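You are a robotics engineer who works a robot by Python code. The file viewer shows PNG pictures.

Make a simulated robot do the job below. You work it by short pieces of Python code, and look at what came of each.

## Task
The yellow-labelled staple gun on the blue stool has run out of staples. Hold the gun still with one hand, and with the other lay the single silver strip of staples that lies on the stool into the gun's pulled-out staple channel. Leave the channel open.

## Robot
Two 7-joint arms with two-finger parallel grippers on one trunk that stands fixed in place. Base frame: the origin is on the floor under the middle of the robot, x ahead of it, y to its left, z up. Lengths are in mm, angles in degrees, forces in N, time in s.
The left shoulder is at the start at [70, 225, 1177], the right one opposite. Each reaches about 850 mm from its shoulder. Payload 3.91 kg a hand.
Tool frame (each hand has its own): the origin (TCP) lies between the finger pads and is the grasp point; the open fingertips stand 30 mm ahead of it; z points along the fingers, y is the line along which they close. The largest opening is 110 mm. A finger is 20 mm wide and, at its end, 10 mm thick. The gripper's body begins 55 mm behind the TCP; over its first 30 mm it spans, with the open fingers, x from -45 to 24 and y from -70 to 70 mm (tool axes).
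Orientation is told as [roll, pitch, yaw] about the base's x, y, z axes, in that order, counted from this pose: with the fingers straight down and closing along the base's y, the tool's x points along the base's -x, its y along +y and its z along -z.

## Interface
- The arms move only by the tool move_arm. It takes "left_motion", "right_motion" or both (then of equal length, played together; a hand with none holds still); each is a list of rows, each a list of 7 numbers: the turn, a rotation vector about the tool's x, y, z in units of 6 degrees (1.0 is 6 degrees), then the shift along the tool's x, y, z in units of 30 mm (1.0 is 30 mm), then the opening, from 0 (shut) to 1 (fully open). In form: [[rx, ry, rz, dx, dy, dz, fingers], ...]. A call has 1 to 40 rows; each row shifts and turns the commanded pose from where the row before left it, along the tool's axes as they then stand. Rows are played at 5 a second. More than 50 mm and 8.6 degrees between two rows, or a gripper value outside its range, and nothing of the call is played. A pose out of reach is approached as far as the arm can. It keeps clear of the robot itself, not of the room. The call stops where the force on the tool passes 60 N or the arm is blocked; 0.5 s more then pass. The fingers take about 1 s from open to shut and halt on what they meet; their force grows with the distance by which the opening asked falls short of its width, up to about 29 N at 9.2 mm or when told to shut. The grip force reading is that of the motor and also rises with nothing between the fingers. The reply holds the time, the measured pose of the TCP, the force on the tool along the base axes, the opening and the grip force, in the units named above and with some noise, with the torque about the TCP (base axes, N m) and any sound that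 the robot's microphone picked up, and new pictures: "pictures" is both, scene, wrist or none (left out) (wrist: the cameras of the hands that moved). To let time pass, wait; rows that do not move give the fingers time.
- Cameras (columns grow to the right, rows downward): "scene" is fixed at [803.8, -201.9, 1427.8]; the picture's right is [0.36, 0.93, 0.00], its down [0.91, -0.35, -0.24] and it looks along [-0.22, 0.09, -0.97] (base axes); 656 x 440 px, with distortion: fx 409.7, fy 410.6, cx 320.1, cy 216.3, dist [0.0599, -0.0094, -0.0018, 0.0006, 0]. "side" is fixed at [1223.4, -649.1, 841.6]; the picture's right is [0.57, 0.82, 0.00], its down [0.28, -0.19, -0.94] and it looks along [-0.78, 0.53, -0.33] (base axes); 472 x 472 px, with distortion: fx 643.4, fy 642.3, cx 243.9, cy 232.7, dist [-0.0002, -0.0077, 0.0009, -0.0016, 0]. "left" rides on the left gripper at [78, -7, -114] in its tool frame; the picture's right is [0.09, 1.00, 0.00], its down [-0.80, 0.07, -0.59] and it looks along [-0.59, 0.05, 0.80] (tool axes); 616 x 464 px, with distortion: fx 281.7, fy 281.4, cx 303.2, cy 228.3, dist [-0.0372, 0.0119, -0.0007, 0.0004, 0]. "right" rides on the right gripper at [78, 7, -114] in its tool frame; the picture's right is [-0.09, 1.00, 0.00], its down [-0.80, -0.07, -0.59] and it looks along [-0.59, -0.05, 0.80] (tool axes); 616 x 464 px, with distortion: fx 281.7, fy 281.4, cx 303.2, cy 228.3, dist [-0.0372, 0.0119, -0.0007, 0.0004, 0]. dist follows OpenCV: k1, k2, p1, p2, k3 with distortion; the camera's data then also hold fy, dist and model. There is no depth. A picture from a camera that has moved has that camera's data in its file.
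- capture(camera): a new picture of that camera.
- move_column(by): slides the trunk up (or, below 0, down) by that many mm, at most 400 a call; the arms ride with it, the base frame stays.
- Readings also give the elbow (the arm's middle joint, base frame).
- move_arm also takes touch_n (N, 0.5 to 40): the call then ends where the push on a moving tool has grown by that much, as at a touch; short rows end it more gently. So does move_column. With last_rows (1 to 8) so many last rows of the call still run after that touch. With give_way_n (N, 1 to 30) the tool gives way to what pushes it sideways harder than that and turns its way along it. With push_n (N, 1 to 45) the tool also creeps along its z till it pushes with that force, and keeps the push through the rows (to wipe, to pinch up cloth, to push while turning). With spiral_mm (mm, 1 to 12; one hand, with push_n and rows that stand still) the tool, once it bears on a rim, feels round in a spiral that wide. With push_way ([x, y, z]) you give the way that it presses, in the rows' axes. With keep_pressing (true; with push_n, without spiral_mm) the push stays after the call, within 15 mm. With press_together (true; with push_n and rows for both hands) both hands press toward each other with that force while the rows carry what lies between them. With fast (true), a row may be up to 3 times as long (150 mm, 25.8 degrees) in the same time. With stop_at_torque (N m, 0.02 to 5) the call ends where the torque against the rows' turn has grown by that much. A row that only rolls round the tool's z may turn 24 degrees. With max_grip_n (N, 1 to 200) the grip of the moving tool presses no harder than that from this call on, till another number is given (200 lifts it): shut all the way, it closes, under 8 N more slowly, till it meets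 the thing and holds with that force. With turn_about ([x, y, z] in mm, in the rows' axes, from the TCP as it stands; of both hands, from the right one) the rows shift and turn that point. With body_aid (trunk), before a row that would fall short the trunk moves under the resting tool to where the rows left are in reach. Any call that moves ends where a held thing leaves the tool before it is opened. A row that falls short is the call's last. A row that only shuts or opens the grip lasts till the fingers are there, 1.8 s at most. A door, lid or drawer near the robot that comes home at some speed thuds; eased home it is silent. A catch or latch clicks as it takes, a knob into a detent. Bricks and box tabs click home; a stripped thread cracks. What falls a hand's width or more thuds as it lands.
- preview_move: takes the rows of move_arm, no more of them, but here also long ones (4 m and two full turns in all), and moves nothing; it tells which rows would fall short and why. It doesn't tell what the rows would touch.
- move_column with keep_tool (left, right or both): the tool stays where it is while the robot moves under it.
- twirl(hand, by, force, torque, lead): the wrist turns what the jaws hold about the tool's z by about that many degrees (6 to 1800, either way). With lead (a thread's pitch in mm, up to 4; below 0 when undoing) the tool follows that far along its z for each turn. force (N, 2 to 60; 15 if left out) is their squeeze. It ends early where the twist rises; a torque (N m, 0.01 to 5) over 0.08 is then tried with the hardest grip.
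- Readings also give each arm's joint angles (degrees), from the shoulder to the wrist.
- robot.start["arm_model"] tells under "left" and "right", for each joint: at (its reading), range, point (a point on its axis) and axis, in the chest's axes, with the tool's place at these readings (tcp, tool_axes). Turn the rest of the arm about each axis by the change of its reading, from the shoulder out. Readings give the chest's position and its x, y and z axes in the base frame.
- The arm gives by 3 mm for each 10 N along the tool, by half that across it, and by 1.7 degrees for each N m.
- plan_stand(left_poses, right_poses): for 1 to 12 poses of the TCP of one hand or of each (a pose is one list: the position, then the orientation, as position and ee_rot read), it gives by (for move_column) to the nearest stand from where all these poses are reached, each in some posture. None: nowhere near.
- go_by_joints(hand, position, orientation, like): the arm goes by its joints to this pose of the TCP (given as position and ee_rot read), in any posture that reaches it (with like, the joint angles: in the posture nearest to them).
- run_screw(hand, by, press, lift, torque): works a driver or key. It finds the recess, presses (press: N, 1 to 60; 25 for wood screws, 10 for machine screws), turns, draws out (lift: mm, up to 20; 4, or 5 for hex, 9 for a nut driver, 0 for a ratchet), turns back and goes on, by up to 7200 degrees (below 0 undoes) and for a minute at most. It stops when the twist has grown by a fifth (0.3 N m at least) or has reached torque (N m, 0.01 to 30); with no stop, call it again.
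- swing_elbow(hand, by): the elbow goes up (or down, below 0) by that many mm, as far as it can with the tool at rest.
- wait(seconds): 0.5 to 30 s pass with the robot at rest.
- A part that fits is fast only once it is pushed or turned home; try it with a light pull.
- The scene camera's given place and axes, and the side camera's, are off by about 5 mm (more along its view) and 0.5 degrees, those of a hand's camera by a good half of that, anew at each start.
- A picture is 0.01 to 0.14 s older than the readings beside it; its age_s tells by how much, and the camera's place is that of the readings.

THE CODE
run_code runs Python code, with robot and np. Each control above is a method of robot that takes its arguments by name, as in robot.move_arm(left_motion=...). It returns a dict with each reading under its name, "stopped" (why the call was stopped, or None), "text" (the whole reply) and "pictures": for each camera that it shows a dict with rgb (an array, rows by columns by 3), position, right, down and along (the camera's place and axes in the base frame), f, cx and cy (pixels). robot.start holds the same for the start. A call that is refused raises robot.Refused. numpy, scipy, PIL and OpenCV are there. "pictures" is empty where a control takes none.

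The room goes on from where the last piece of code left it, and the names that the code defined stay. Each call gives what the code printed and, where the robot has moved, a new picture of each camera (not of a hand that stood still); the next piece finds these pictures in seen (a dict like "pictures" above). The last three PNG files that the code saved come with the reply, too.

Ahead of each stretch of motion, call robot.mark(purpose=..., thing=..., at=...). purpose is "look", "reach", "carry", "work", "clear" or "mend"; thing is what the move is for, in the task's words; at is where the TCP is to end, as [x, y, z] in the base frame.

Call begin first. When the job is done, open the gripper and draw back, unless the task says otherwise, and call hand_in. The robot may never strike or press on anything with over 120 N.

Request:
begin()

```text
The code runs in /workdir/runs/start0.
t: 0.0
left_position: [372.7, 45.5, 768.1]
left_ee_rot: [0.1, 0.1, 0.0]
left_ft_force: [0.3, 0.1, 0.2]
left_ft_torque: [-0.03, 0.01, 0.02]
left_finger_gap: 109.7
left_grasp_force: 0.0
left_joint angles: [-2.1, 4.3, -33.9, 110.5, 8.4, -106.4, 26.0]
left_elbow: [76.0, 233.7, 876.3]
right_position: [386.0, -332.6, 739.1]
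right_ee_rot: [0.0, 0.1, 0.0]
right_ft_force: [0.7, 0.5, -0.4]
right_ft_torque: [0.01, -0.02, 0.0]
right_finger_gap: 110.0
right_grasp_force: 0.1
right_joint angles: [19.3, 60.2, -34.9, 101.9, -83.6, -30.1, 114.1]
right_elbow: [139.4, -479.1, 1038.2]
trunk travel left (down, up): [-672.0, 268.0]
chest position: [4.0, -1.4, 1176.4]
chest axes: [[1.0, 0.0, -0.0027], [0.0, 1.0, 0.0015], [0.0027, -0.0015, 1.0]]
at 0 s; pictures: scene, right, left, side
```

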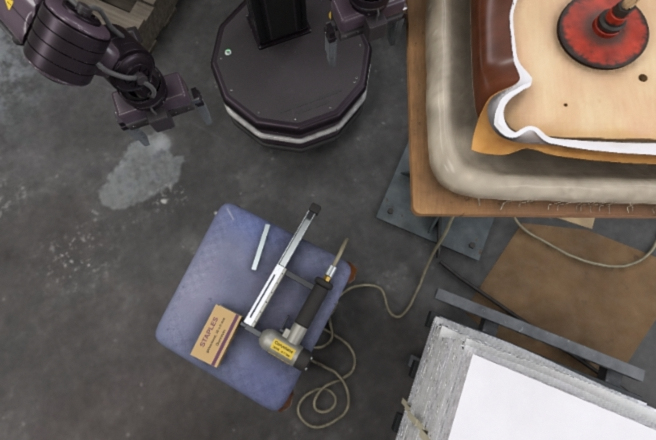

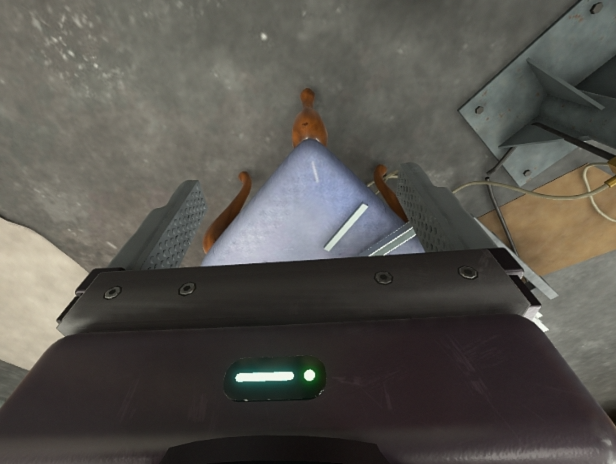

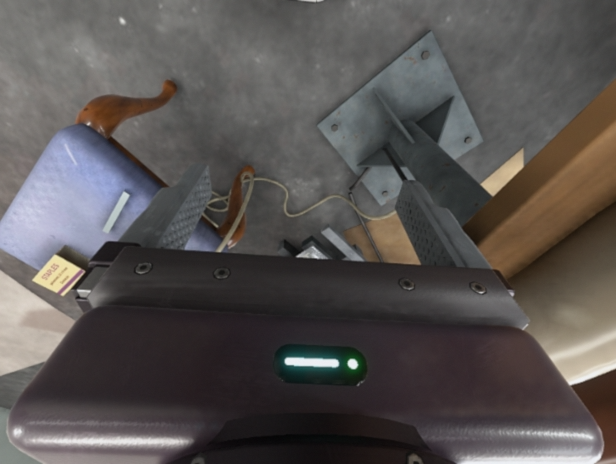

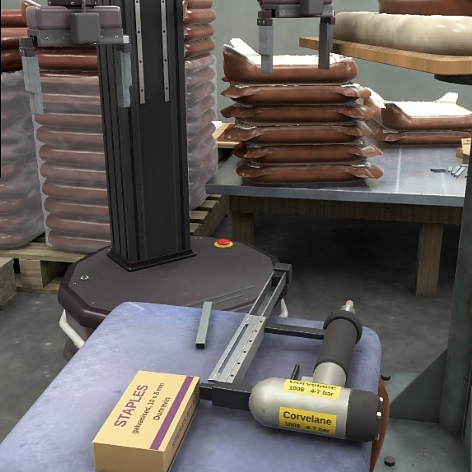

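```python
from PIL import Image
import cv2
P=robot.start['pictures']
print(robot.start.keys())
for k,v in P.items(): print(k,{a:(b if a!='rgb' else b.shape) for a,b in v.items()})
def crop(p,box,s,name):
    im=Image.fromarray(p['rgb'] if isinstance(p,dict) else p).crop(box)
    im=im.resize((im.width*s,im.height*s),Image.BICUBIC); im.save(name)
crop(P['scene'],(180,190,370,390),5,'a.png')
crop(P['side'],(160,250,400,450),5,'b.png')
crop(P['right'],(290,170,450,280),6,'c.png')
print(robot.start['arm_model'])
```

```text
dict_keys(['stopped', 'text', 't', 'left_position', 'left_ee_rot', 'left_ft_force', 'left_ft_torque', 'left_finger_gap', 'left_grasp_force', 'left_joint angles', 'left_elbow', 'right_position', 'right_ee_rot', 'right_ft_force', 'right_ft_torque', 'right_finger_gap', 'right_grasp_force', 'right_joint angles', 'right_elbow', 'trunk travel left (down, up)', 'chest position', 'chest axes', 'pictures', 'arm_model'])
scene {'position': array([ 803.8, -201.9, 1427.8]), 'right': array([0.3603, 0.9328, 0.    ]), 'down': array([ 0.9054, -0.3497, -0.2407]), 'along': array([-0.2245,  0.0867, -0.9706]), 'f': 409.7, 'cx': 320.1, 'cy': 216.3, 'fy': 410.6, 'dist': array([ 0.0599, -0.0094, -0.0018,  0.0006,  0.    ]), 'model': 'radial', 'age_s': 0.03, 'rgb': (440, 656, 3)}
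right {'position': array([ 307.4, -326.8,  852. ]), 'right': array([ 0.0868,  0.9962, -0.    ]), 'down': array([ 0.8008, -0.0697,  0.5948]), 'along': array([ 0.5925, -0.0517, -0.8039]), 'f': 281.7, 'cx': 303.2, 'cy': 228.3, 'fy': 281.4, 'dist': array([-0.0372,  0.0119, -0.0007,  0.0004,  0.    ]), 'model': 'radial', 'age_s': 0.027, 'rgb': (464, 616, 3)}
left {'position': array([292.9,  37.2, 882.2]), 'right': array([-8.760e-02,  9.961e-01,  7.000e-04]), 'down': array([0.8012, 0.07  , 0.5943]), 'along': array([ 0.5919,  0.0526, -0.8043]), 'f': 281.7, 'cx': 303.2, 'cy': 228.3, 'fy': 281.4, 'dist': array([-0.0372,  0.0119, -0.0007,  0.0004,  0.    ]), 'model': 'radial', 'age_s': 0.041, 'rgb': (464, 616, 3)}
side {'position': array([1223.4, -649.1,  841.6]), 'right': array([0.5668, 0.8238, 0.    ]), 'down': array([ 0.2758, -0.1898, -0.9423]), 'along': array([-0.7763,  0.5341, -0.3348]), 'f': 643.4, 'cx': 243.9, 'cy': 232.7, 'fy': 642.3, 'dist': array([-0.0002, -0.0077,  0.0009, -0.0016,  0.    ]), 'model': 'radial', 'age_s': 0.05, 'rgb': (472, 472, 3)}
{'left': {'at': [-2.08, 4.3, -33.93, 110.47, 8.44, -106.41, 26.01], 'range': [[-66.0, 170.0], [-23.0, 147.0], [-147.0, 147.0], [2.0, 144.0], [-84.0, 84.0], [-115.0, 115.0], [-172.0, 172.0]], 'point': [[66.8, 156.8, 0.1], [66.8, 226.8, 0.0], [63.8, 233.4, -89.7], [73.3, 237.7, -300.4], [302.8, 79.2, -238.6], [367.4, 47.7, -217.0], [367.6, 47.6, -272.0]], 'axis': [[0.0, -1.0, 0.0015], [0.9994, -0.0001, -0.0335], [0.0334, -0.0734, 0.9967], [-0.56, -0.8274, -0.0422], [-0.2581, 0.1259, 0.9579], [-0.4384, -0.8988, -0.0001], [-0.0044, 0.0021, 1.0]], 'slides': [False, False, False, False, False, False, False], 'tcp': [368.2, 47.3, -407.0], 'tool_axes': [[-1.0, -0.0001, -0.0044], [0.0, 1.0, -0.0021], [0.0044, -0.0021, -1.0]]}, 'right':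 {'at': [19.35, 60.19, -34.91, 101.9, -83.56, -30.13, 114.08], 'range': [[-66.0, 170.0], [-23.0, 147.0], [-147.0, 147.0], [2.0, 144.0], [-84.0, 84.0], [-115.0, 115.0], [-172.0, 172.0]], 'point': [[66.8, -153.2, 0.6], [66.8, -223.2, 0.7], [81.7, -301.4, -41.3], [135.3, -478.0, -143.4], [394.5, -363.6, -180.1], [379.5, -329.4, -245.2], [379.7, -329.6, -300.2]], 'axis': [[0.0, -1.0, 0.0015], [-0.9426, -0.0005, -0.3339], [0.166, -0.8684, -0.4673], [0.3018, -0.4064, 0.8624], [0.356, -0.7911, -0.4974], [0.9127, 0.4087, 0.0032], [0.0051, -0.0036, -1.0]], 'slides': [False, False, False, False, False, False, False], 'tcp': [380.4, -330.1, -435.2], 'tool_axes': [[-1.0, -0.0007, -0.0051], [-0.0007, 1.0, -0.0036], [0.0051, -0.0036, -1.0]]}}
at 0 s; pictures: a.png, b.png, c.png
```

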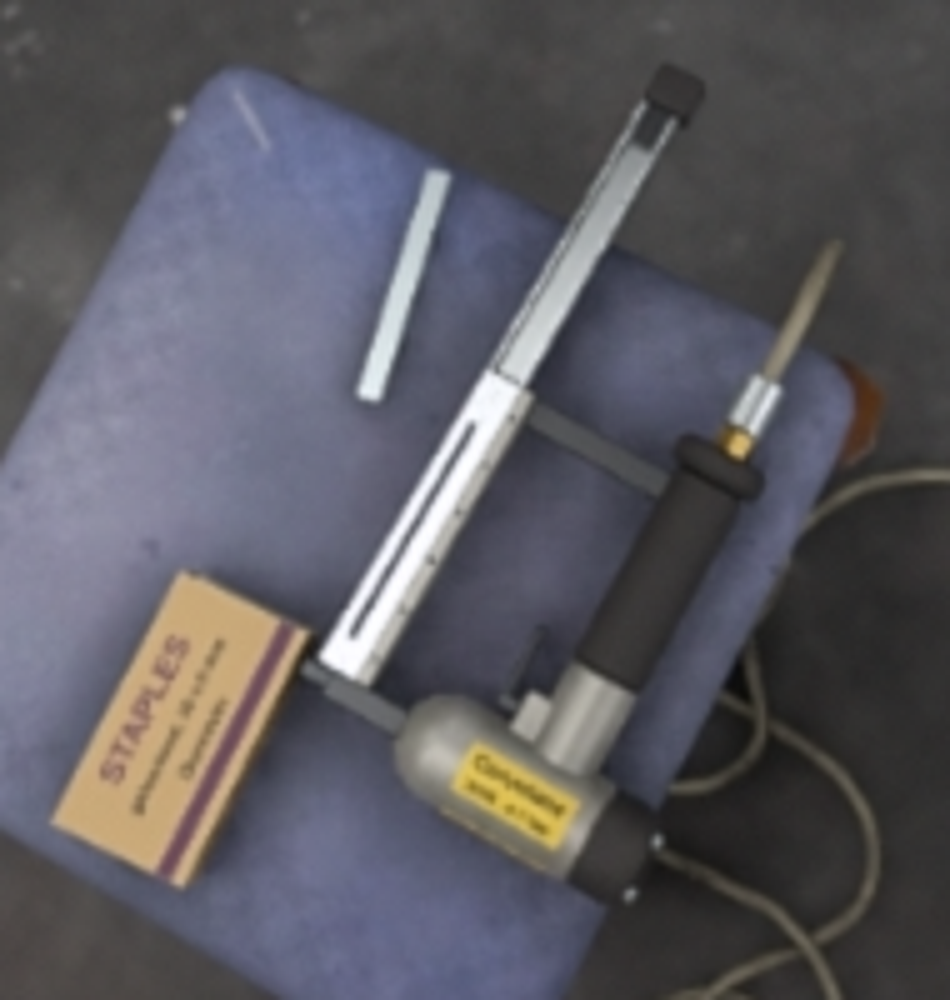

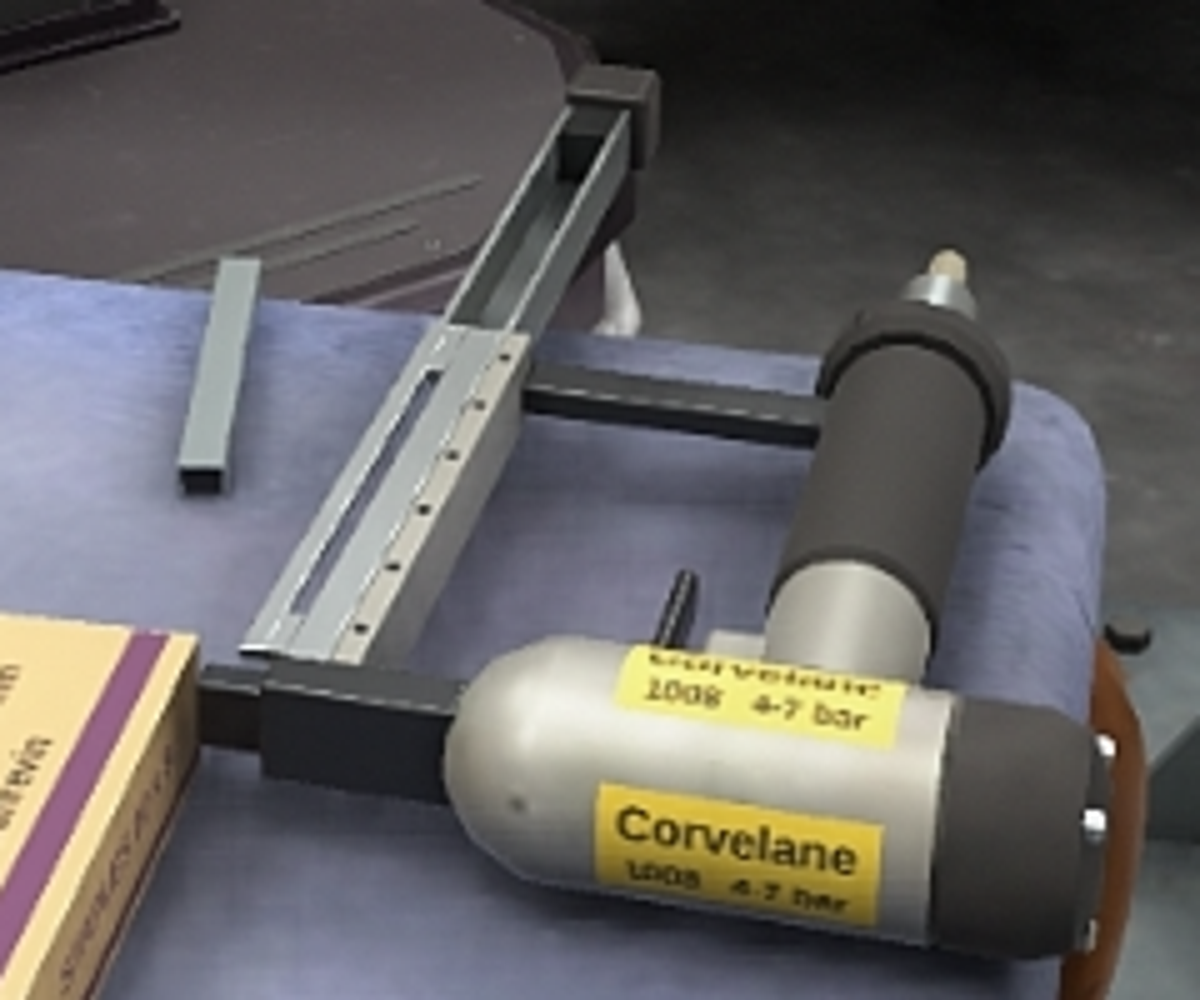

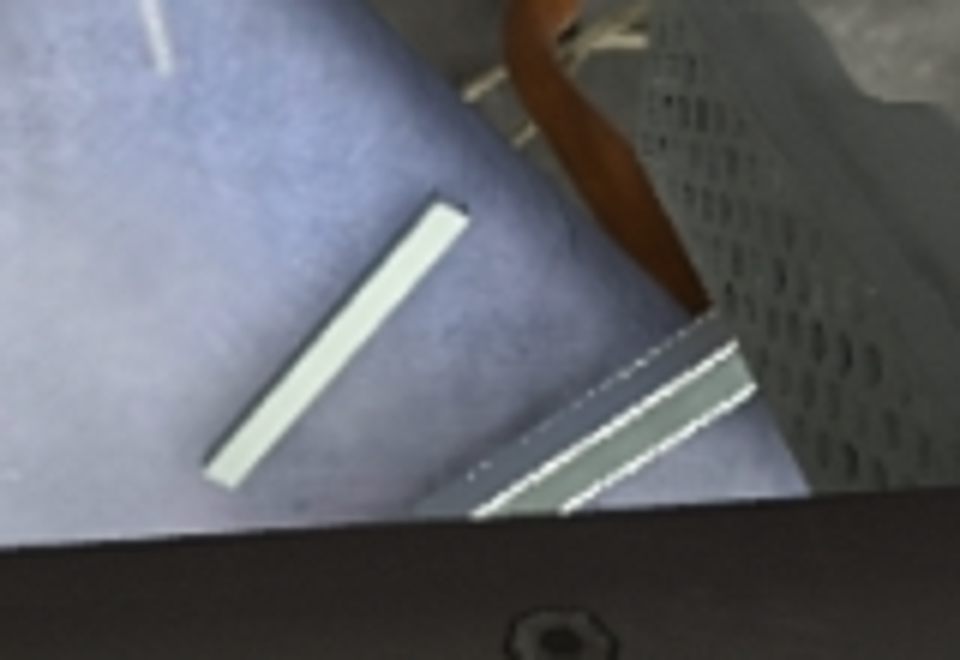

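```python
from scipy.spatial.transform import Rotation as Rot
from scipy.optimize import least_squares
np.set_printoptions(precision=2,suppress=True,linewidth=150)
def K(p): return np.array([[p['f'],0,p['cx']],[0,p['fy'],p['cy']],[0,0,1.]])
def CR(p): return np.array([p['right'],p['down'],p['along']],float)
def ray(p,uv):
    x=cv2.undistortPoints(np.array([[uv]],float),K(p),np.array(p['dist'],float))[0,0]
    d=CR(p).T@np.array([x[0],x[1],1]); return np.array(p['position'],float),d/np.linalg.norm(d)
def proj(p,X):
    X=np.atleast_2d(np.array(X,float)); c=(X-p['position'])@CR(p).T
    return cv2.projectPoints(c,np.zeros(3),np.zeros(3),K(p),np.array(p['dist'],float))[0][:,0]
def tri(obs):
    A=np.zeros((3,3));b=np.zeros(3)
    for p,uv in obs:
        o,d=ray(p,uv);M=np.eye(3)-np.outer(d,d);A+=M;b+=M@o
    X=np.linalg.solve(A,b)
    return X,[np.round(proj(p,X)[0]-uv,1) for p,uv in obs]
def onz(p,uv,z):
    o,d=ray(p,uv);return o+d*(z-o[2])/d[2]
def avg(cam,n=6):
    ps=[robot.capture(camera=cam)['pictures'][cam] for i in range(n)]
    p=dict(ps[-1]);p['rgb']=np.mean([q['rgb'] for q in ps],0).round().astype(np.uint8)
    for k in ['position','right','down','along']: p[k]=np.mean([q[k] for q in ps],0)
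    return p
A0={c:avg(c) for c in ['scene','side','left','right']}
def un(box,s): return lambda x,y:np.array([box[0]+(x+.5)/s-.5,box[1]+(y+.5)/s-.5])
a=un((180,190),5);b=un((160,250),5);c=un((290,170),6)
sc,sd,rc,lc=[A0[k] for k in ['scene','side','right','left']]
pts={'strip near':[(sc,a(438,171)),(sd,b(240,260)),(rc,c(455,208))],
'strip far':[(sc,a(369,400)),(sd,b(201,465)),(rc,c(219,480))],
'mag end L':[(sc,a(488,371)),(sd,b(440,323))],
'mag end R':[(sc,a(533,393)),(sd,b(530,336))],
'mag front L':[(sc,a(320,660)),(sd,b(240,650))],
'mag front R':[(sc,a(367,685)),(sd,b(358,664))],
'ch end L':[(sc,a(642,102)),(sd,b(568,108))],
'ch end R':[(sc,a(677,122)),(sd,b(628,112))],
'cap':[(sc,a(677,88)),(sd,b(615,82))],
'handle front top':[(sc,a(607,672)),(sd,b(853,562))],
'handle rear top':[(sc,a(708,485)),(sd,b(908,345))],
'label':[(sc,a(517,797)),(sd,b(765,690))],
}
for k,o in pts.items(): print(k,*tri(o))
crop(sc,(180,190,370,390),5,'a.png')
crop(sd,(160,250,400,450),5,'b.png')
crop(lc,(0,100,260,320),4,'c.png')
```

```text
strip near [ 552.51 -245.08  465.38] [array([-1.5,  0.5]), array([0.9, 0.2]), array([ 1.7, -0.4])]
strip far [ 643.58 -311.59  465.81] [array([-1.7,  0.2]), array([1. , 0.7]), array([ 1.6, -0. ])]
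mag end L [ 655.15 -251.11  491.09] [array([-0.6, -0.2]), array([1.1, 0.2])]
mag end R [ 671.51 -235.75  489.97] [array([-0.8, -0.3]), array([1.5, 0.2])]
mag front L [ 747.93 -363.46  489.44] [array([-0.8, -0.2]), array([1.8, 0.3])]
mag front R [ 765.62 -347.31  489.73] [array([-0.7, -0.2]), array([1.6, 0.3])]
ch end L [ 560.28 -140.56  487.22] [array([-0.8, -0.3]), array([1.3, 0.2])]
ch end R [ 574.97 -129.39  488.32] [array([-1.2, -0.4]), array([2.1, 0.3])]
cap [ 560.45 -123.35  491.08] [array([-1. , -0.3]), array([1.7, 0.2])]
handle front top [ 798.48 -246.75  494.77] [array([-0.8, -0.3]), array([1.8, 0.2])]
handle rear top [ 739.13 -176.59  498.96] [array([-1. , -0.4]), array([2. , 0.2])]
label [ 832.9  -300.15  502.47] [array([-0.7, -0.3]), array([1.8, 0.2])]
at 0 s; pictures: a.png, b.png, c.png
```

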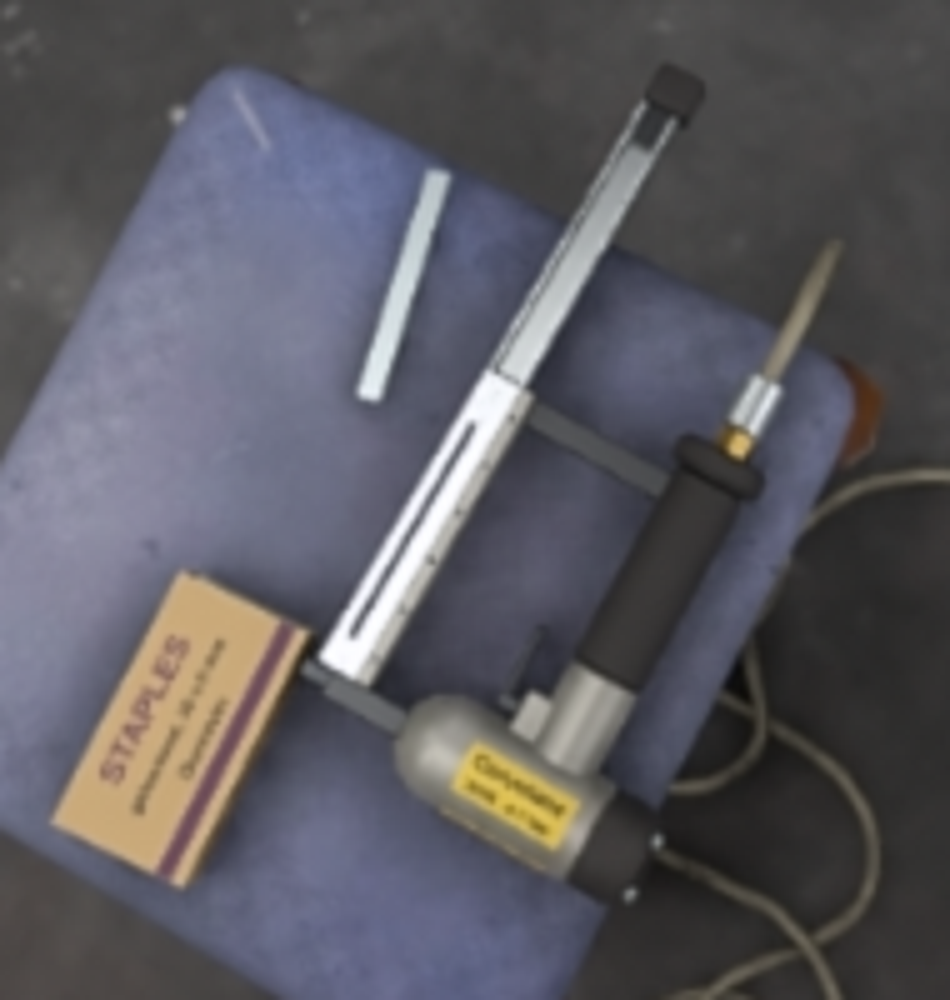

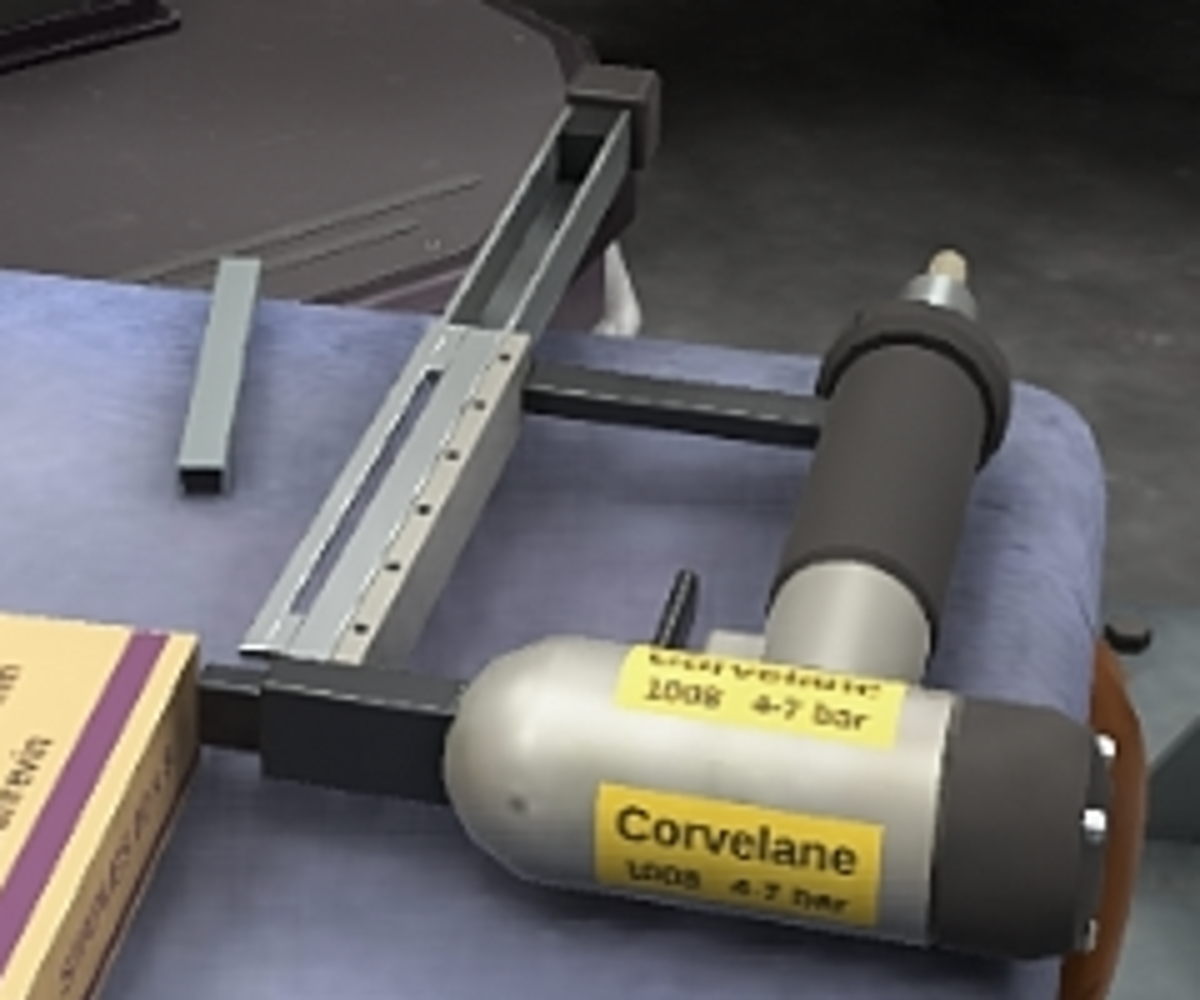

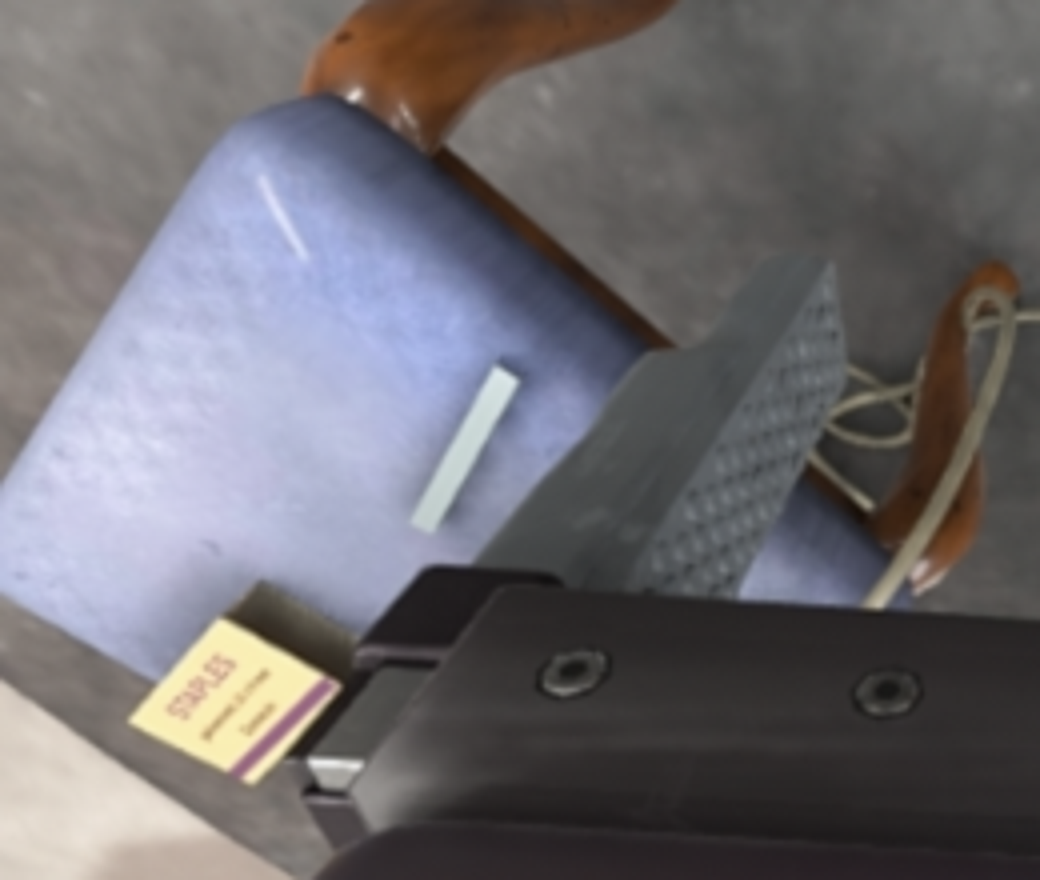

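```python
crop(sc,(300,0,656,260),3,'a.png')
crop(sd,(240,0,472,130),5,'b.png')
for z in (700,740,780):
    print(z,[onz(sc,uv,z) for uv in [(407,0),(411,205),(422,216),(655,218)]])
l=un((0,100),4)
print(tri([(sc,a(438,171)),(sd,b(240,260)),(rc,c(455,208)),(lc,l(508,371))]))
print(tri([(sc,a(369,400)),(sd,b(201,465)),(rc,c(219,480)),(lc,l(422,530))]))
print('trigger tip',tri([(sc,a(542,628)),(sd,b(688,572))]))
print('box corner',tri([(sc,a(306,630)),(sd,b(197,636)),(lc,l(342,684))]))
print('brace',tri([(sc,a(535,418)),(sd,b(530,378))]),tri([(sc,a(660,485)),(sd,b(820,412))]))
def Rtool(rpy): return Rot.from_euler('xyz',rpy,degrees=True).as_matrix()@np.diag([-1.,1,-1])
def rpy(R): return Rot.from_matrix(R@np.diag([-1.,1,-1])).as_euler('xyz',degrees=True)
print(Rtool([0,-30,-36]))
for t in (20,25,30,35,40):
    Ls=[]
    for tip,yaw in (([598,-278,459],-36),([620,-195,490],-49)):
        R=Rtool([0,-t,yaw]);Ls.append(list(np.array(tip)-30*R[:,2])+[0,-t,yaw])
    for rp in ([765,-207,488,0,0,-49],[765,-207,488,20,0,-49],[765,-207,488,30,0,-49],[700,-287,500,0,0,-49]):
        r=robot.plan_stand(left_poses=Ls,right_poses=[rp]); print(t,rp,r['text'])
```

```text
700 [array([273.38, 194.52, 700.  ]), array([675.77,  26.48, 700.  ]), array([701.95,  36.57, 700.  ]), array([852.21, 413.37, 700.  ])]
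740 [array([302.53, 172.73, 740.  ]), array([682.8 ,  13.93, 740.  ]), array([707.55,  23.46, 740.  ]), array([849.55, 379.55, 740.  ])]
780 [array([331.68, 150.94, 780.  ]), array([689.84,   1.38, 780.  ]), array([713.14,  10.36, 780.  ]), array([846.89, 345.74, 780.  ])]
(array([ 552.11, -244.47,  464.21]), [array([-1.2,  0.4]), array([1.1, 0.8]), array([ 2. , -1.1]), array([-1. ,  0.5])])
(array([ 643.4 , -310.96,  464.6 ]), [array([-1.4,  0.1]), array([1.4, 1.4]), array([ 1.9, -0.6]), array([-1.2,  0.4])])
trigger tip (array([ 770.49, -267.53,  485.63]), [array([-0.7, -0.3]), array([1.6, 0.2])])
box corner (array([ 732.17, -365.73,  484.51]), [array([-0.8, -0.7]), array([0.4, 1. ]), array([0.6, 0.7])])
brace (array([ 680.61, -240.29,  483.8 ]), [array([-1.5, -0.5]), array([3. , 0.4])]) (array([ 730.7 , -196.1 ,  483.84]), [array([-0.7, -0.3]), array([1.4, 0.2])])
[[-0.7   0.59  0.4 ]
 [ 0.51  0.81 -0.29]
 [-0.5   0.   -0.87]]
20 [765, -207, 488, 0, 0, -49] by: None
20 [765, -207, 488, 20, 0, -49] by: None
20 [765, -207, 488, 30, 0, -49] by: None
20 [700, -287, 500, 0, 0, -49] by: None
25 [765, -207, 488, 0, 0, -49] by: None
25 [765, -207, 488, 20, 0, -49] by: None
25 [765, -207, 488, 30, 0, -49] by: None
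25 [700, -287, 500, 0, 0, -49] by: None
30 [765, -207, 488, 0, 0, -49] by: None
30 [765, -207, 488, 20, 0, -49] by: None
30 [765, -207, 488, 30, 0, -49] by: None
30 [700, -287, 500, 0, 0, -49] by: None
35 [765, -207, 488, 0, 0, -49] by: None
35 [765, -207, 488, 20, 0, -49] by: None
35 [765, -207, 488, 30, 0, -49] by: None
35 [700, -287, 500, 0, 0, -49] by: None
40 [765, -207, 488, 0, 0, -49] by: None
40 [765, -207, 488, 20, 0, -49] by: None
40 [765, -207, 488, 30, 0, -49] by: None
40 [700, -287, 500, 0, 0, -49] by: None
at 0 s; pictures: scene, side, a.png, b.png
```

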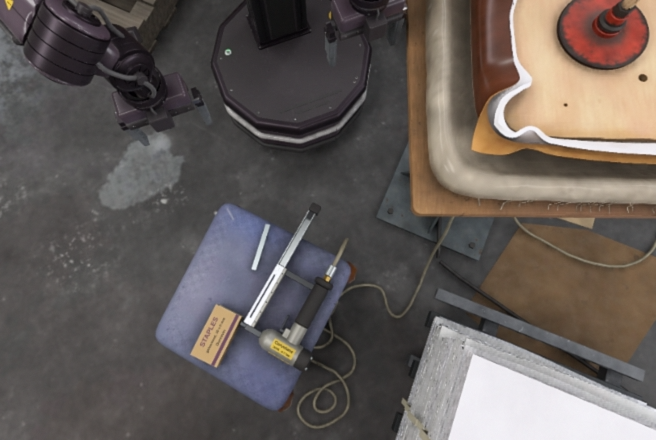

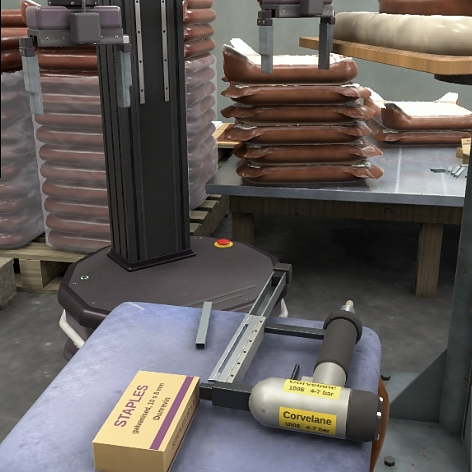

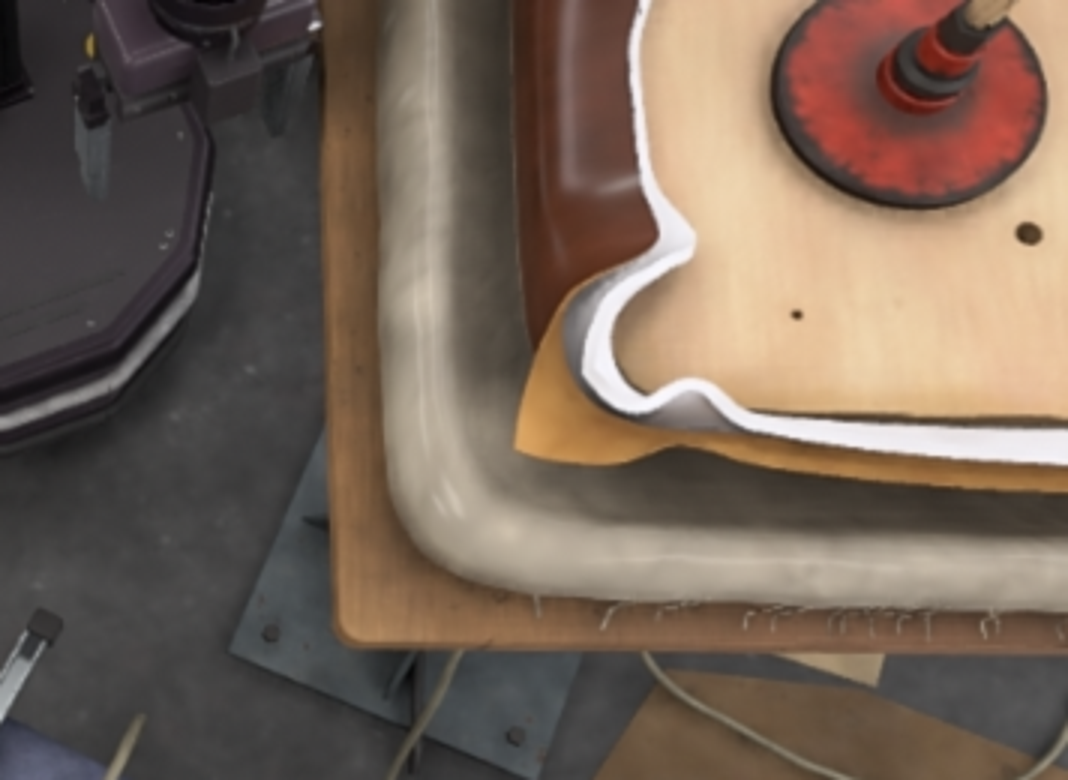

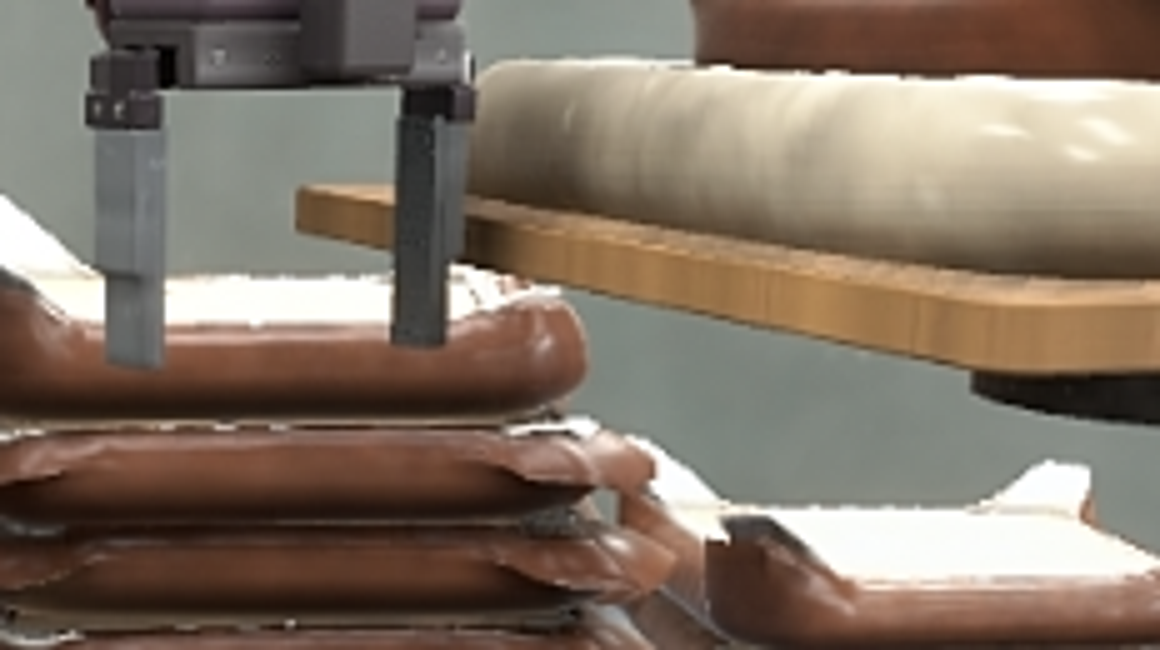

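```python
print('table corner',tri([(sc,np.array([414,213.])),(sd,np.array([240+1010/5,305/5]))]))
print(onz(sd,(240+298/5,187/5),775))
for t in (25,30,35,40,45,50,55,60):
    o=[]
    for tip,yaw in (([598,-278,459],-36),([620,-195,490],-49)):
        R=Rtool([0,-t,yaw]);o.append(robot.plan_stand(left_poses=[list(np.array(tip)-30*R[:,2])+[0,-t,yaw]])['text'])
    print('L',t,o)
for t in (0,5,10):
    o=[]
    for tip,yaw in (([598,-278,459],-36),([620,-195,490],-49)):
        R=Rtool([0,-t,yaw]);o.append(robot.plan_stand(right_poses=[list(np.array(tip)-30*R[:,2])+[0,-t,yaw]])['text'])
    print('R',t,o)
for rp in ([765,-207,488,0,0,-49],[765,-207,488,20,0,-49],[765,-207,488,30,0,-49],[765,-207,488,40,0,-49],[765,-207,488,20,-15,-49],[765,-207,488,0,-30,-49],[700,-287,500,0,0,-49],[700,-287,500,0,-20,-49]):
    print(rp,robot.plan_stand(right_poses=[rp])['text'])
for t in (50,60,70,80):
    print('L handle',t,robot.plan_stand(left_poses=[[745,-185,490,0,-t,-49]])['text'],robot.plan_stand(left_poses=[[745,-185,490,0,-t,-35]])['text'])
```

```text
table corner (array([702.65,   0.17, 778.08]), [array([-0.7, -0.3]), array([ 1.1, -0.1])])
[ 96.44 272.69 775.  ]
L 25 ['by: None', 'by: -500.0']
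L 30 ['by: None', 'by: -500.0']
L 35 ['by: None', 'by: -500.0']
L 40 ['by: None', 'by: -500.0']
L 45 ['by: -400.0', 'by: -500.0']
L 50 ['by: -500.0', 'by: -500.0']
L 55 ['by: -600.0', 'by: -500.0']
L 60 ['by: -600.0', 'by: -500.0']
R 0 ['by: -500.0', 'by: -400.0']
R 5 ['by: -400.0', 'by: -400.0']
R 10 ['by: -400.0', 'by: -400.0']
[765, -207, 488, 0, 0, -49] by: None
[765, -207, 488, 20, 0, -49] by: None
[765, -207, 488, 30, 0, -49] by: -500.0
[765, -207, 488, 40, 0, -49] by: -500.0
[765, -207, 488, 20, -15, -49] by: -500.0
[765, -207, 488, 0, -30, -49] by: None
[700, -287, 500, 0, 0, -49] by: None
[700, -287, 500, 0, -20, -49] by: -500.0
L handle 50 by: None by: None
L handle 60 by: None by: -600.0
L handle 70 by: -600.0 by: -600.0
L handle 80 by: -600.0 by: -600.0
at 0 s; pictures: scene, side
```

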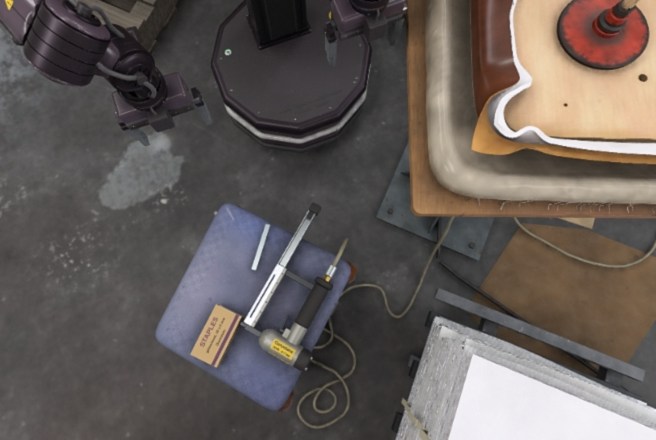

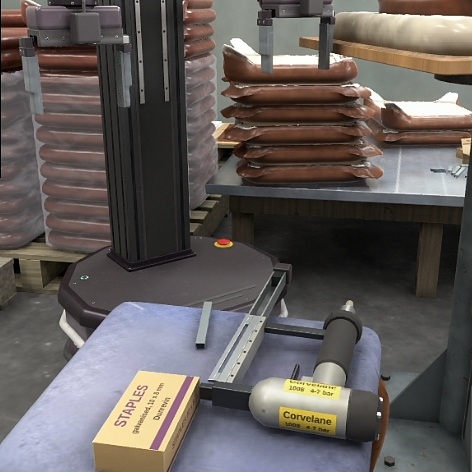

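```python
for z in (850,880,910,940): print(z,onz(sc,(603,34),z))
crop(lc,(400,20,616,400),3,'a.png')
crop(sd,(270,0,380,90),10,'b.png')
crop(sc,(0,0,440,180),3,'c.png')
for uv in [(430,31),(319,125),(482,137),(383,207)]: print('baseplate',onz(lc,uv,10))
for uv in [(377,217),(481,259)]: print('baseplate sc',onz(sc,uv,10))
print(proj(sd,[[372.7,45.5-60,738],[372.7,45.5+60,738],[386,-332.6-60,709],[386,-332.6+60,709]]))
print(proj(sc,[[372.7,45.5-60,738],[372.7,45.5+60,738],[386,-332.6-60,709],[386,-332.6+60,709]]))
```

```text
850 [556.43 369.06 850.  ]
880 [569.27 339.41 880.  ]
910 [582.12 309.77 910.  ]
940 [594.96 280.12 940.  ]
baseplate [278.24 363.4   10.  ]
baseplate [541.47 107.82  10.  ]
baseplate [530.09 623.11  10.  ]
baseplate [812.88 376.38  10.  ]
baseplate sc [551.26 112.7   10.  ]
baseplate sc [816.84 386.83  10.  ]
[[269.09  72.92]
 [325.45  68.99]
 [ 39.89 113.22]
 [125.64 105.44]]
[[330.43  62.7 ]
 [388.96  42.04]
 [144.37 141.81]
 [206.29 121.05]]
at 0 s; pictures: a.png, b.png, c.png
```

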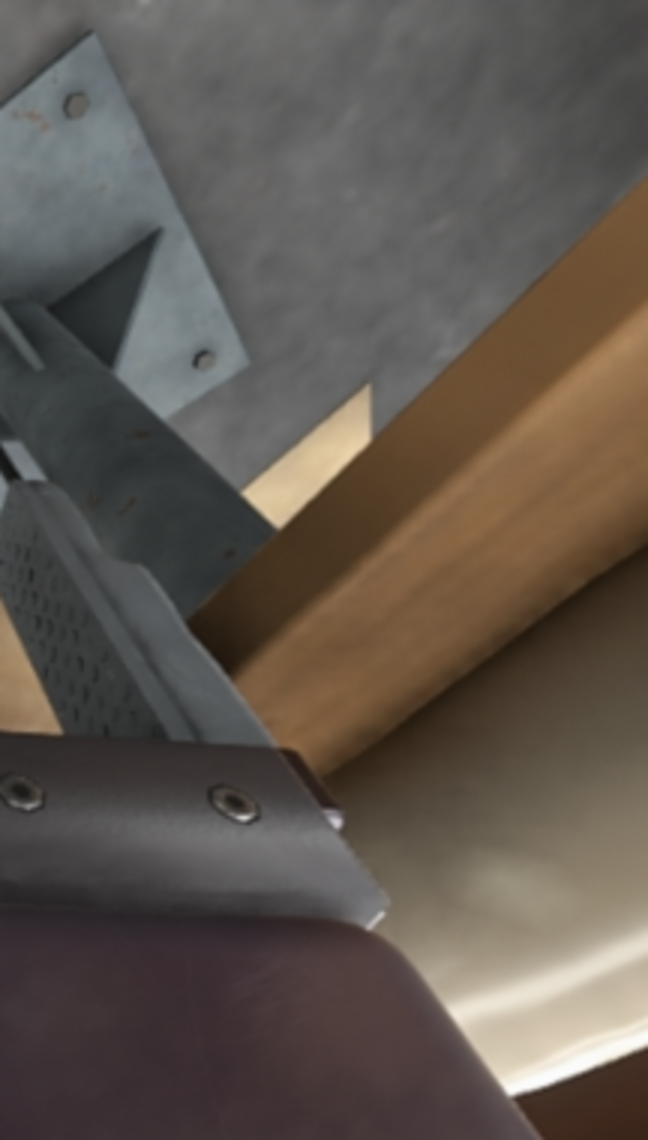

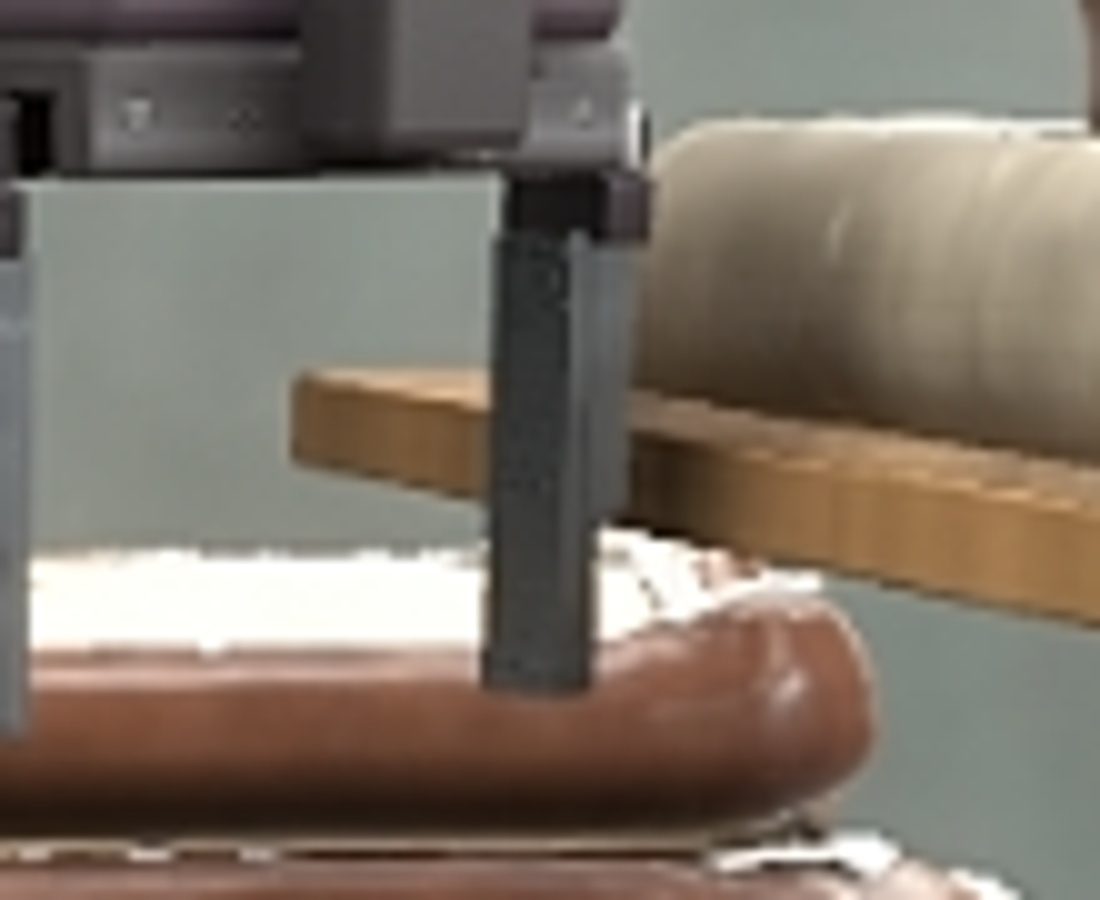

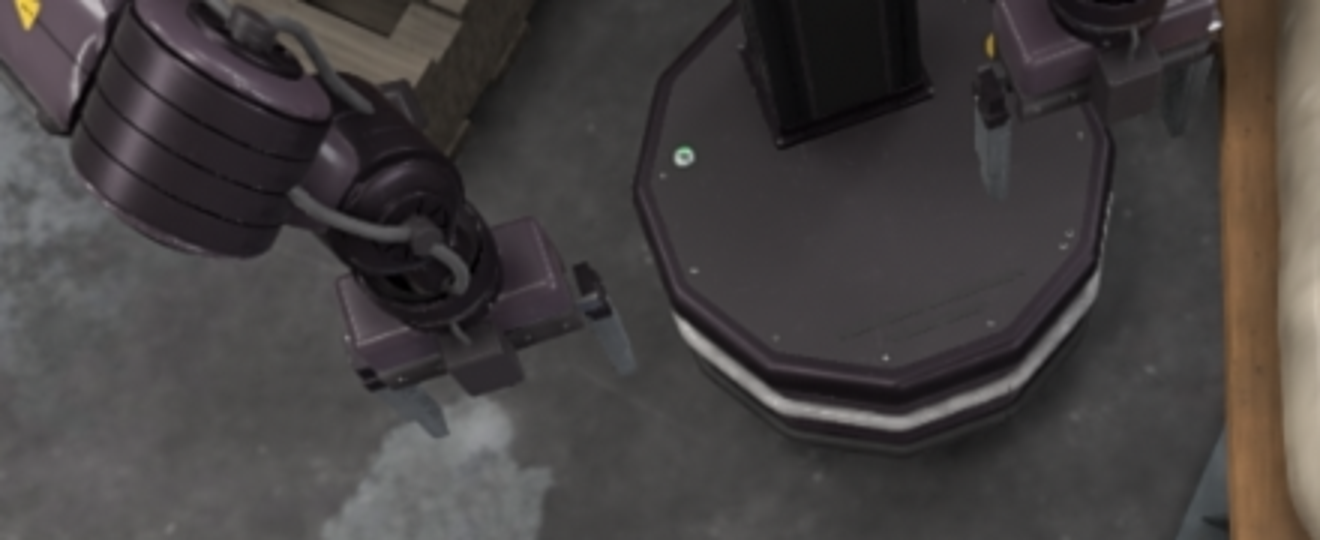

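```python
print('base top',tri([(sc,np.array([228,52.])),(sd,np.array([85,277.]))]))
AM=robot.start['arm_model']
def fk(h,q,chest):
    m=AM[h];R=np.eye(3);t=np.zeros(3);pts=[]
    for i in range(7):
        p=np.array(m['point'][i]);ax=np.array(m['axis'][i]);ax/=np.linalg.norm(ax)
        pts.append(R@p+t)
        Ri=Rot.from_rotvec(ax*np.radians(q[i]-m['at'][i])).as_matrix()
        t=R@(p-Ri@p)+t;R=R@Ri
    return R@np.array(m['tcp'])+t+chest,R@np.array(m['tool_axes']).T,np.array(pts)+chest
def ik(h,pos,R,chest,q0,w=0.02,mar=3,elbow=None):
    rg=np.array(AM[h]['range']);q0=np.array(q0,float)
    def f(q):
        p,Rq,pts=fk(h,q,chest)
        e=[p-pos,np.degrees(Rot.from_matrix(Rq@R.T).as_rotvec())*3,w*(q-q0)]
        if elbow is not None:e.append(0.03*(pts[3]-elbow))
        return np.concatenate(e)
    s=least_squares(f,np.clip(q0,rg[:,0]+mar+.1,rg[:,1]-mar-.1),bounds=(rg[:,0]+mar,rg[:,1]-mar))
    return s.x,np.linalg.norm(s.fun[:6])
ch0=np.array([4,-1.4,1176.4])
qL0=robot.start['left_joint angles'];qR0=robot.start['right_joint angles']
for by in (-480,-520):
  ch=ch0+[0,0,by]
  for t in (30,35,40,45):
    for tip,yaw in (([586,-269,466],-36),([610,-184,497],-49.5)):
        R=Rtool([0,-t,yaw]);p=np.array(tip)-30*R[:,2]
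        q,e=ik('left',p,R,ch,[70,-15,-60,40,30,-50,0]);pts=fk('left',q,ch)[2]
        print(by,t,yaw,q.round(0),round(e,1),pts[3].round(0),pts[5].round(0))
  for rp in ([25,0,-49.5],[30,0,-49.5],[30,0,130.5]):
    R=Rtool(rp) if rp[2]<0 else Rtool([30,0,-49.5])@np.diag([-1,-1,1.]);p=np.array([769,-212,480])-12*R[:,2]
    q,e=ik('right',p,R,ch,[80,20,-60,40,-30,-50,60]);pts=fk('right',q,ch)[2]
    print('R',rp,q.round(0),round(e,1),pts[3].round(0),pts[5].round(0))
for t in (30,35,40,45):
    R=Rtool([0,-t,-36]);print(t,robot.plan_stand(left_poses=[list(np.array([586,-269,466])-30*R[:,2])+[0,-t,-36]])['text'])
```

```text
base top (array([ -83.82, -181.83,  257.1 ]), [array([-1.3, -0.4]), array([1.8, 0.5])])
-480 30 -36 [ 88. -20. -82.  46. -63. -20. 112.] 14.5 [346. 104. 691.] [ 490. -186.  650.]
-480 30 -49.5 [ 66. -20. -23.  48. -77. -67.  64.] 0.0 [333. 115. 599.] [ 539. -100.  688.]
-480 35 -36 [ 85. -20. -78.  47. -62. -28. 108.] 2.9 [345. 104. 675.] [ 483. -191.  645.]
-480 35 -49.5 [ 57. -20. -20.  59. -71. -71.  55.] 0.0 [315. 116. 560.] [528. -88. 677.]
-480 40 -36 [ 59. -20. -49.  58. -47. -63.  70.] 0.1 [314. 109. 564.] [ 472. -186.  634.]
-480 40 -49.5 [ 48. -20. -19.  68. -62. -73.  44.] 0.0 [293. 117. 526.] [518. -77. 666.]
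-480 45 -36 [ 45. -20. -46.  69. -20. -68.  40.] 0.1 [278. 109. 512.] [ 460. -178.  622.]
-480 45 -49.5 [ 41. -20. -19.  75. -51. -72.  32.] 0.0 [270. 116. 499.] [509. -66. 653.]
R [25, 0, -49.5] [ 84.   9.  -1.   5. -51. -63.  92.] 0.0 [ 368. -272.  688.] [ 704. -267.  663.]
R [30, 0, -49.5] [ 85.  11. -14.   5. -62. -48. 104.] 0.0 [ 366. -279.  691.] [ 692. -278.  655.]
R [30, 0, 130.5] [  99.   17. -121.   31.  -48.   38.   -7.] 0.1 [ 361. -294.  732.] [ 692. -278.  655.]
-520 30 -36 [ 96. -20. -87.  47. -64. -11. 119.] 15.9 [344. 104. 689.] [ 489. -184.  649.]
-520 30 -49.5 [ 73. -20. -25.  44. -81. -62.  69.] 6.3 [343. 115. 594.] [ 540. -102.  684.]
-520 35 -36 [ 93. -20. -83.  48. -64. -19. 116.] 4.4 [345. 104. 676.] [ 482. -189.  644.]
-520 35 -49.5 [ 65. -20. -20.  54. -81. -68.  67.] 0.0 [333. 116. 557.] [528. -88. 677.]
-520 40 -36 [ 71. -20. -53.  54. -61. -55.  89.] 0.1 [336. 108. 577.] [ 472. -186.  634.]
-520 40 -49.5 [ 57. -20. -18.  64. -75. -71.  58.] 0.0 [317. 117. 522.] [518. -77. 666.]
-520 45 -36 [ 54. -20. -45.  67. -39. -69.  59.] 0.1 [303. 109. 505.] [ 460. -178.  621.]
-520 45 -49.5 [ 49. -20. -17.  72. -65. -71.  48.] 0.1 [296. 117. 490.] [509. -66. 653.]
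R [25, 0, -49.5] [ 88.   9.   2.   5. -52. -68.  93.] 0.0 [ 367. -273.  665.] [ 704. -267.  663.]
R [30, 0, -49.5] [ 88.  11.  -9.   5. -63. -54. 104.] 0.0 [ 366. -281.  668.] [ 692. -278.  655.]
R [30, 0, 130.5] [ 103.   16. -125.   32.  -49.   41.   -5.] 0.1 [ 358. -292.  715.] [ 692. -278.  655.]
30 by: None
35 by: None
40 by: -600.0
45 by: -500.0
at 0 s; pictures: scene, side
```

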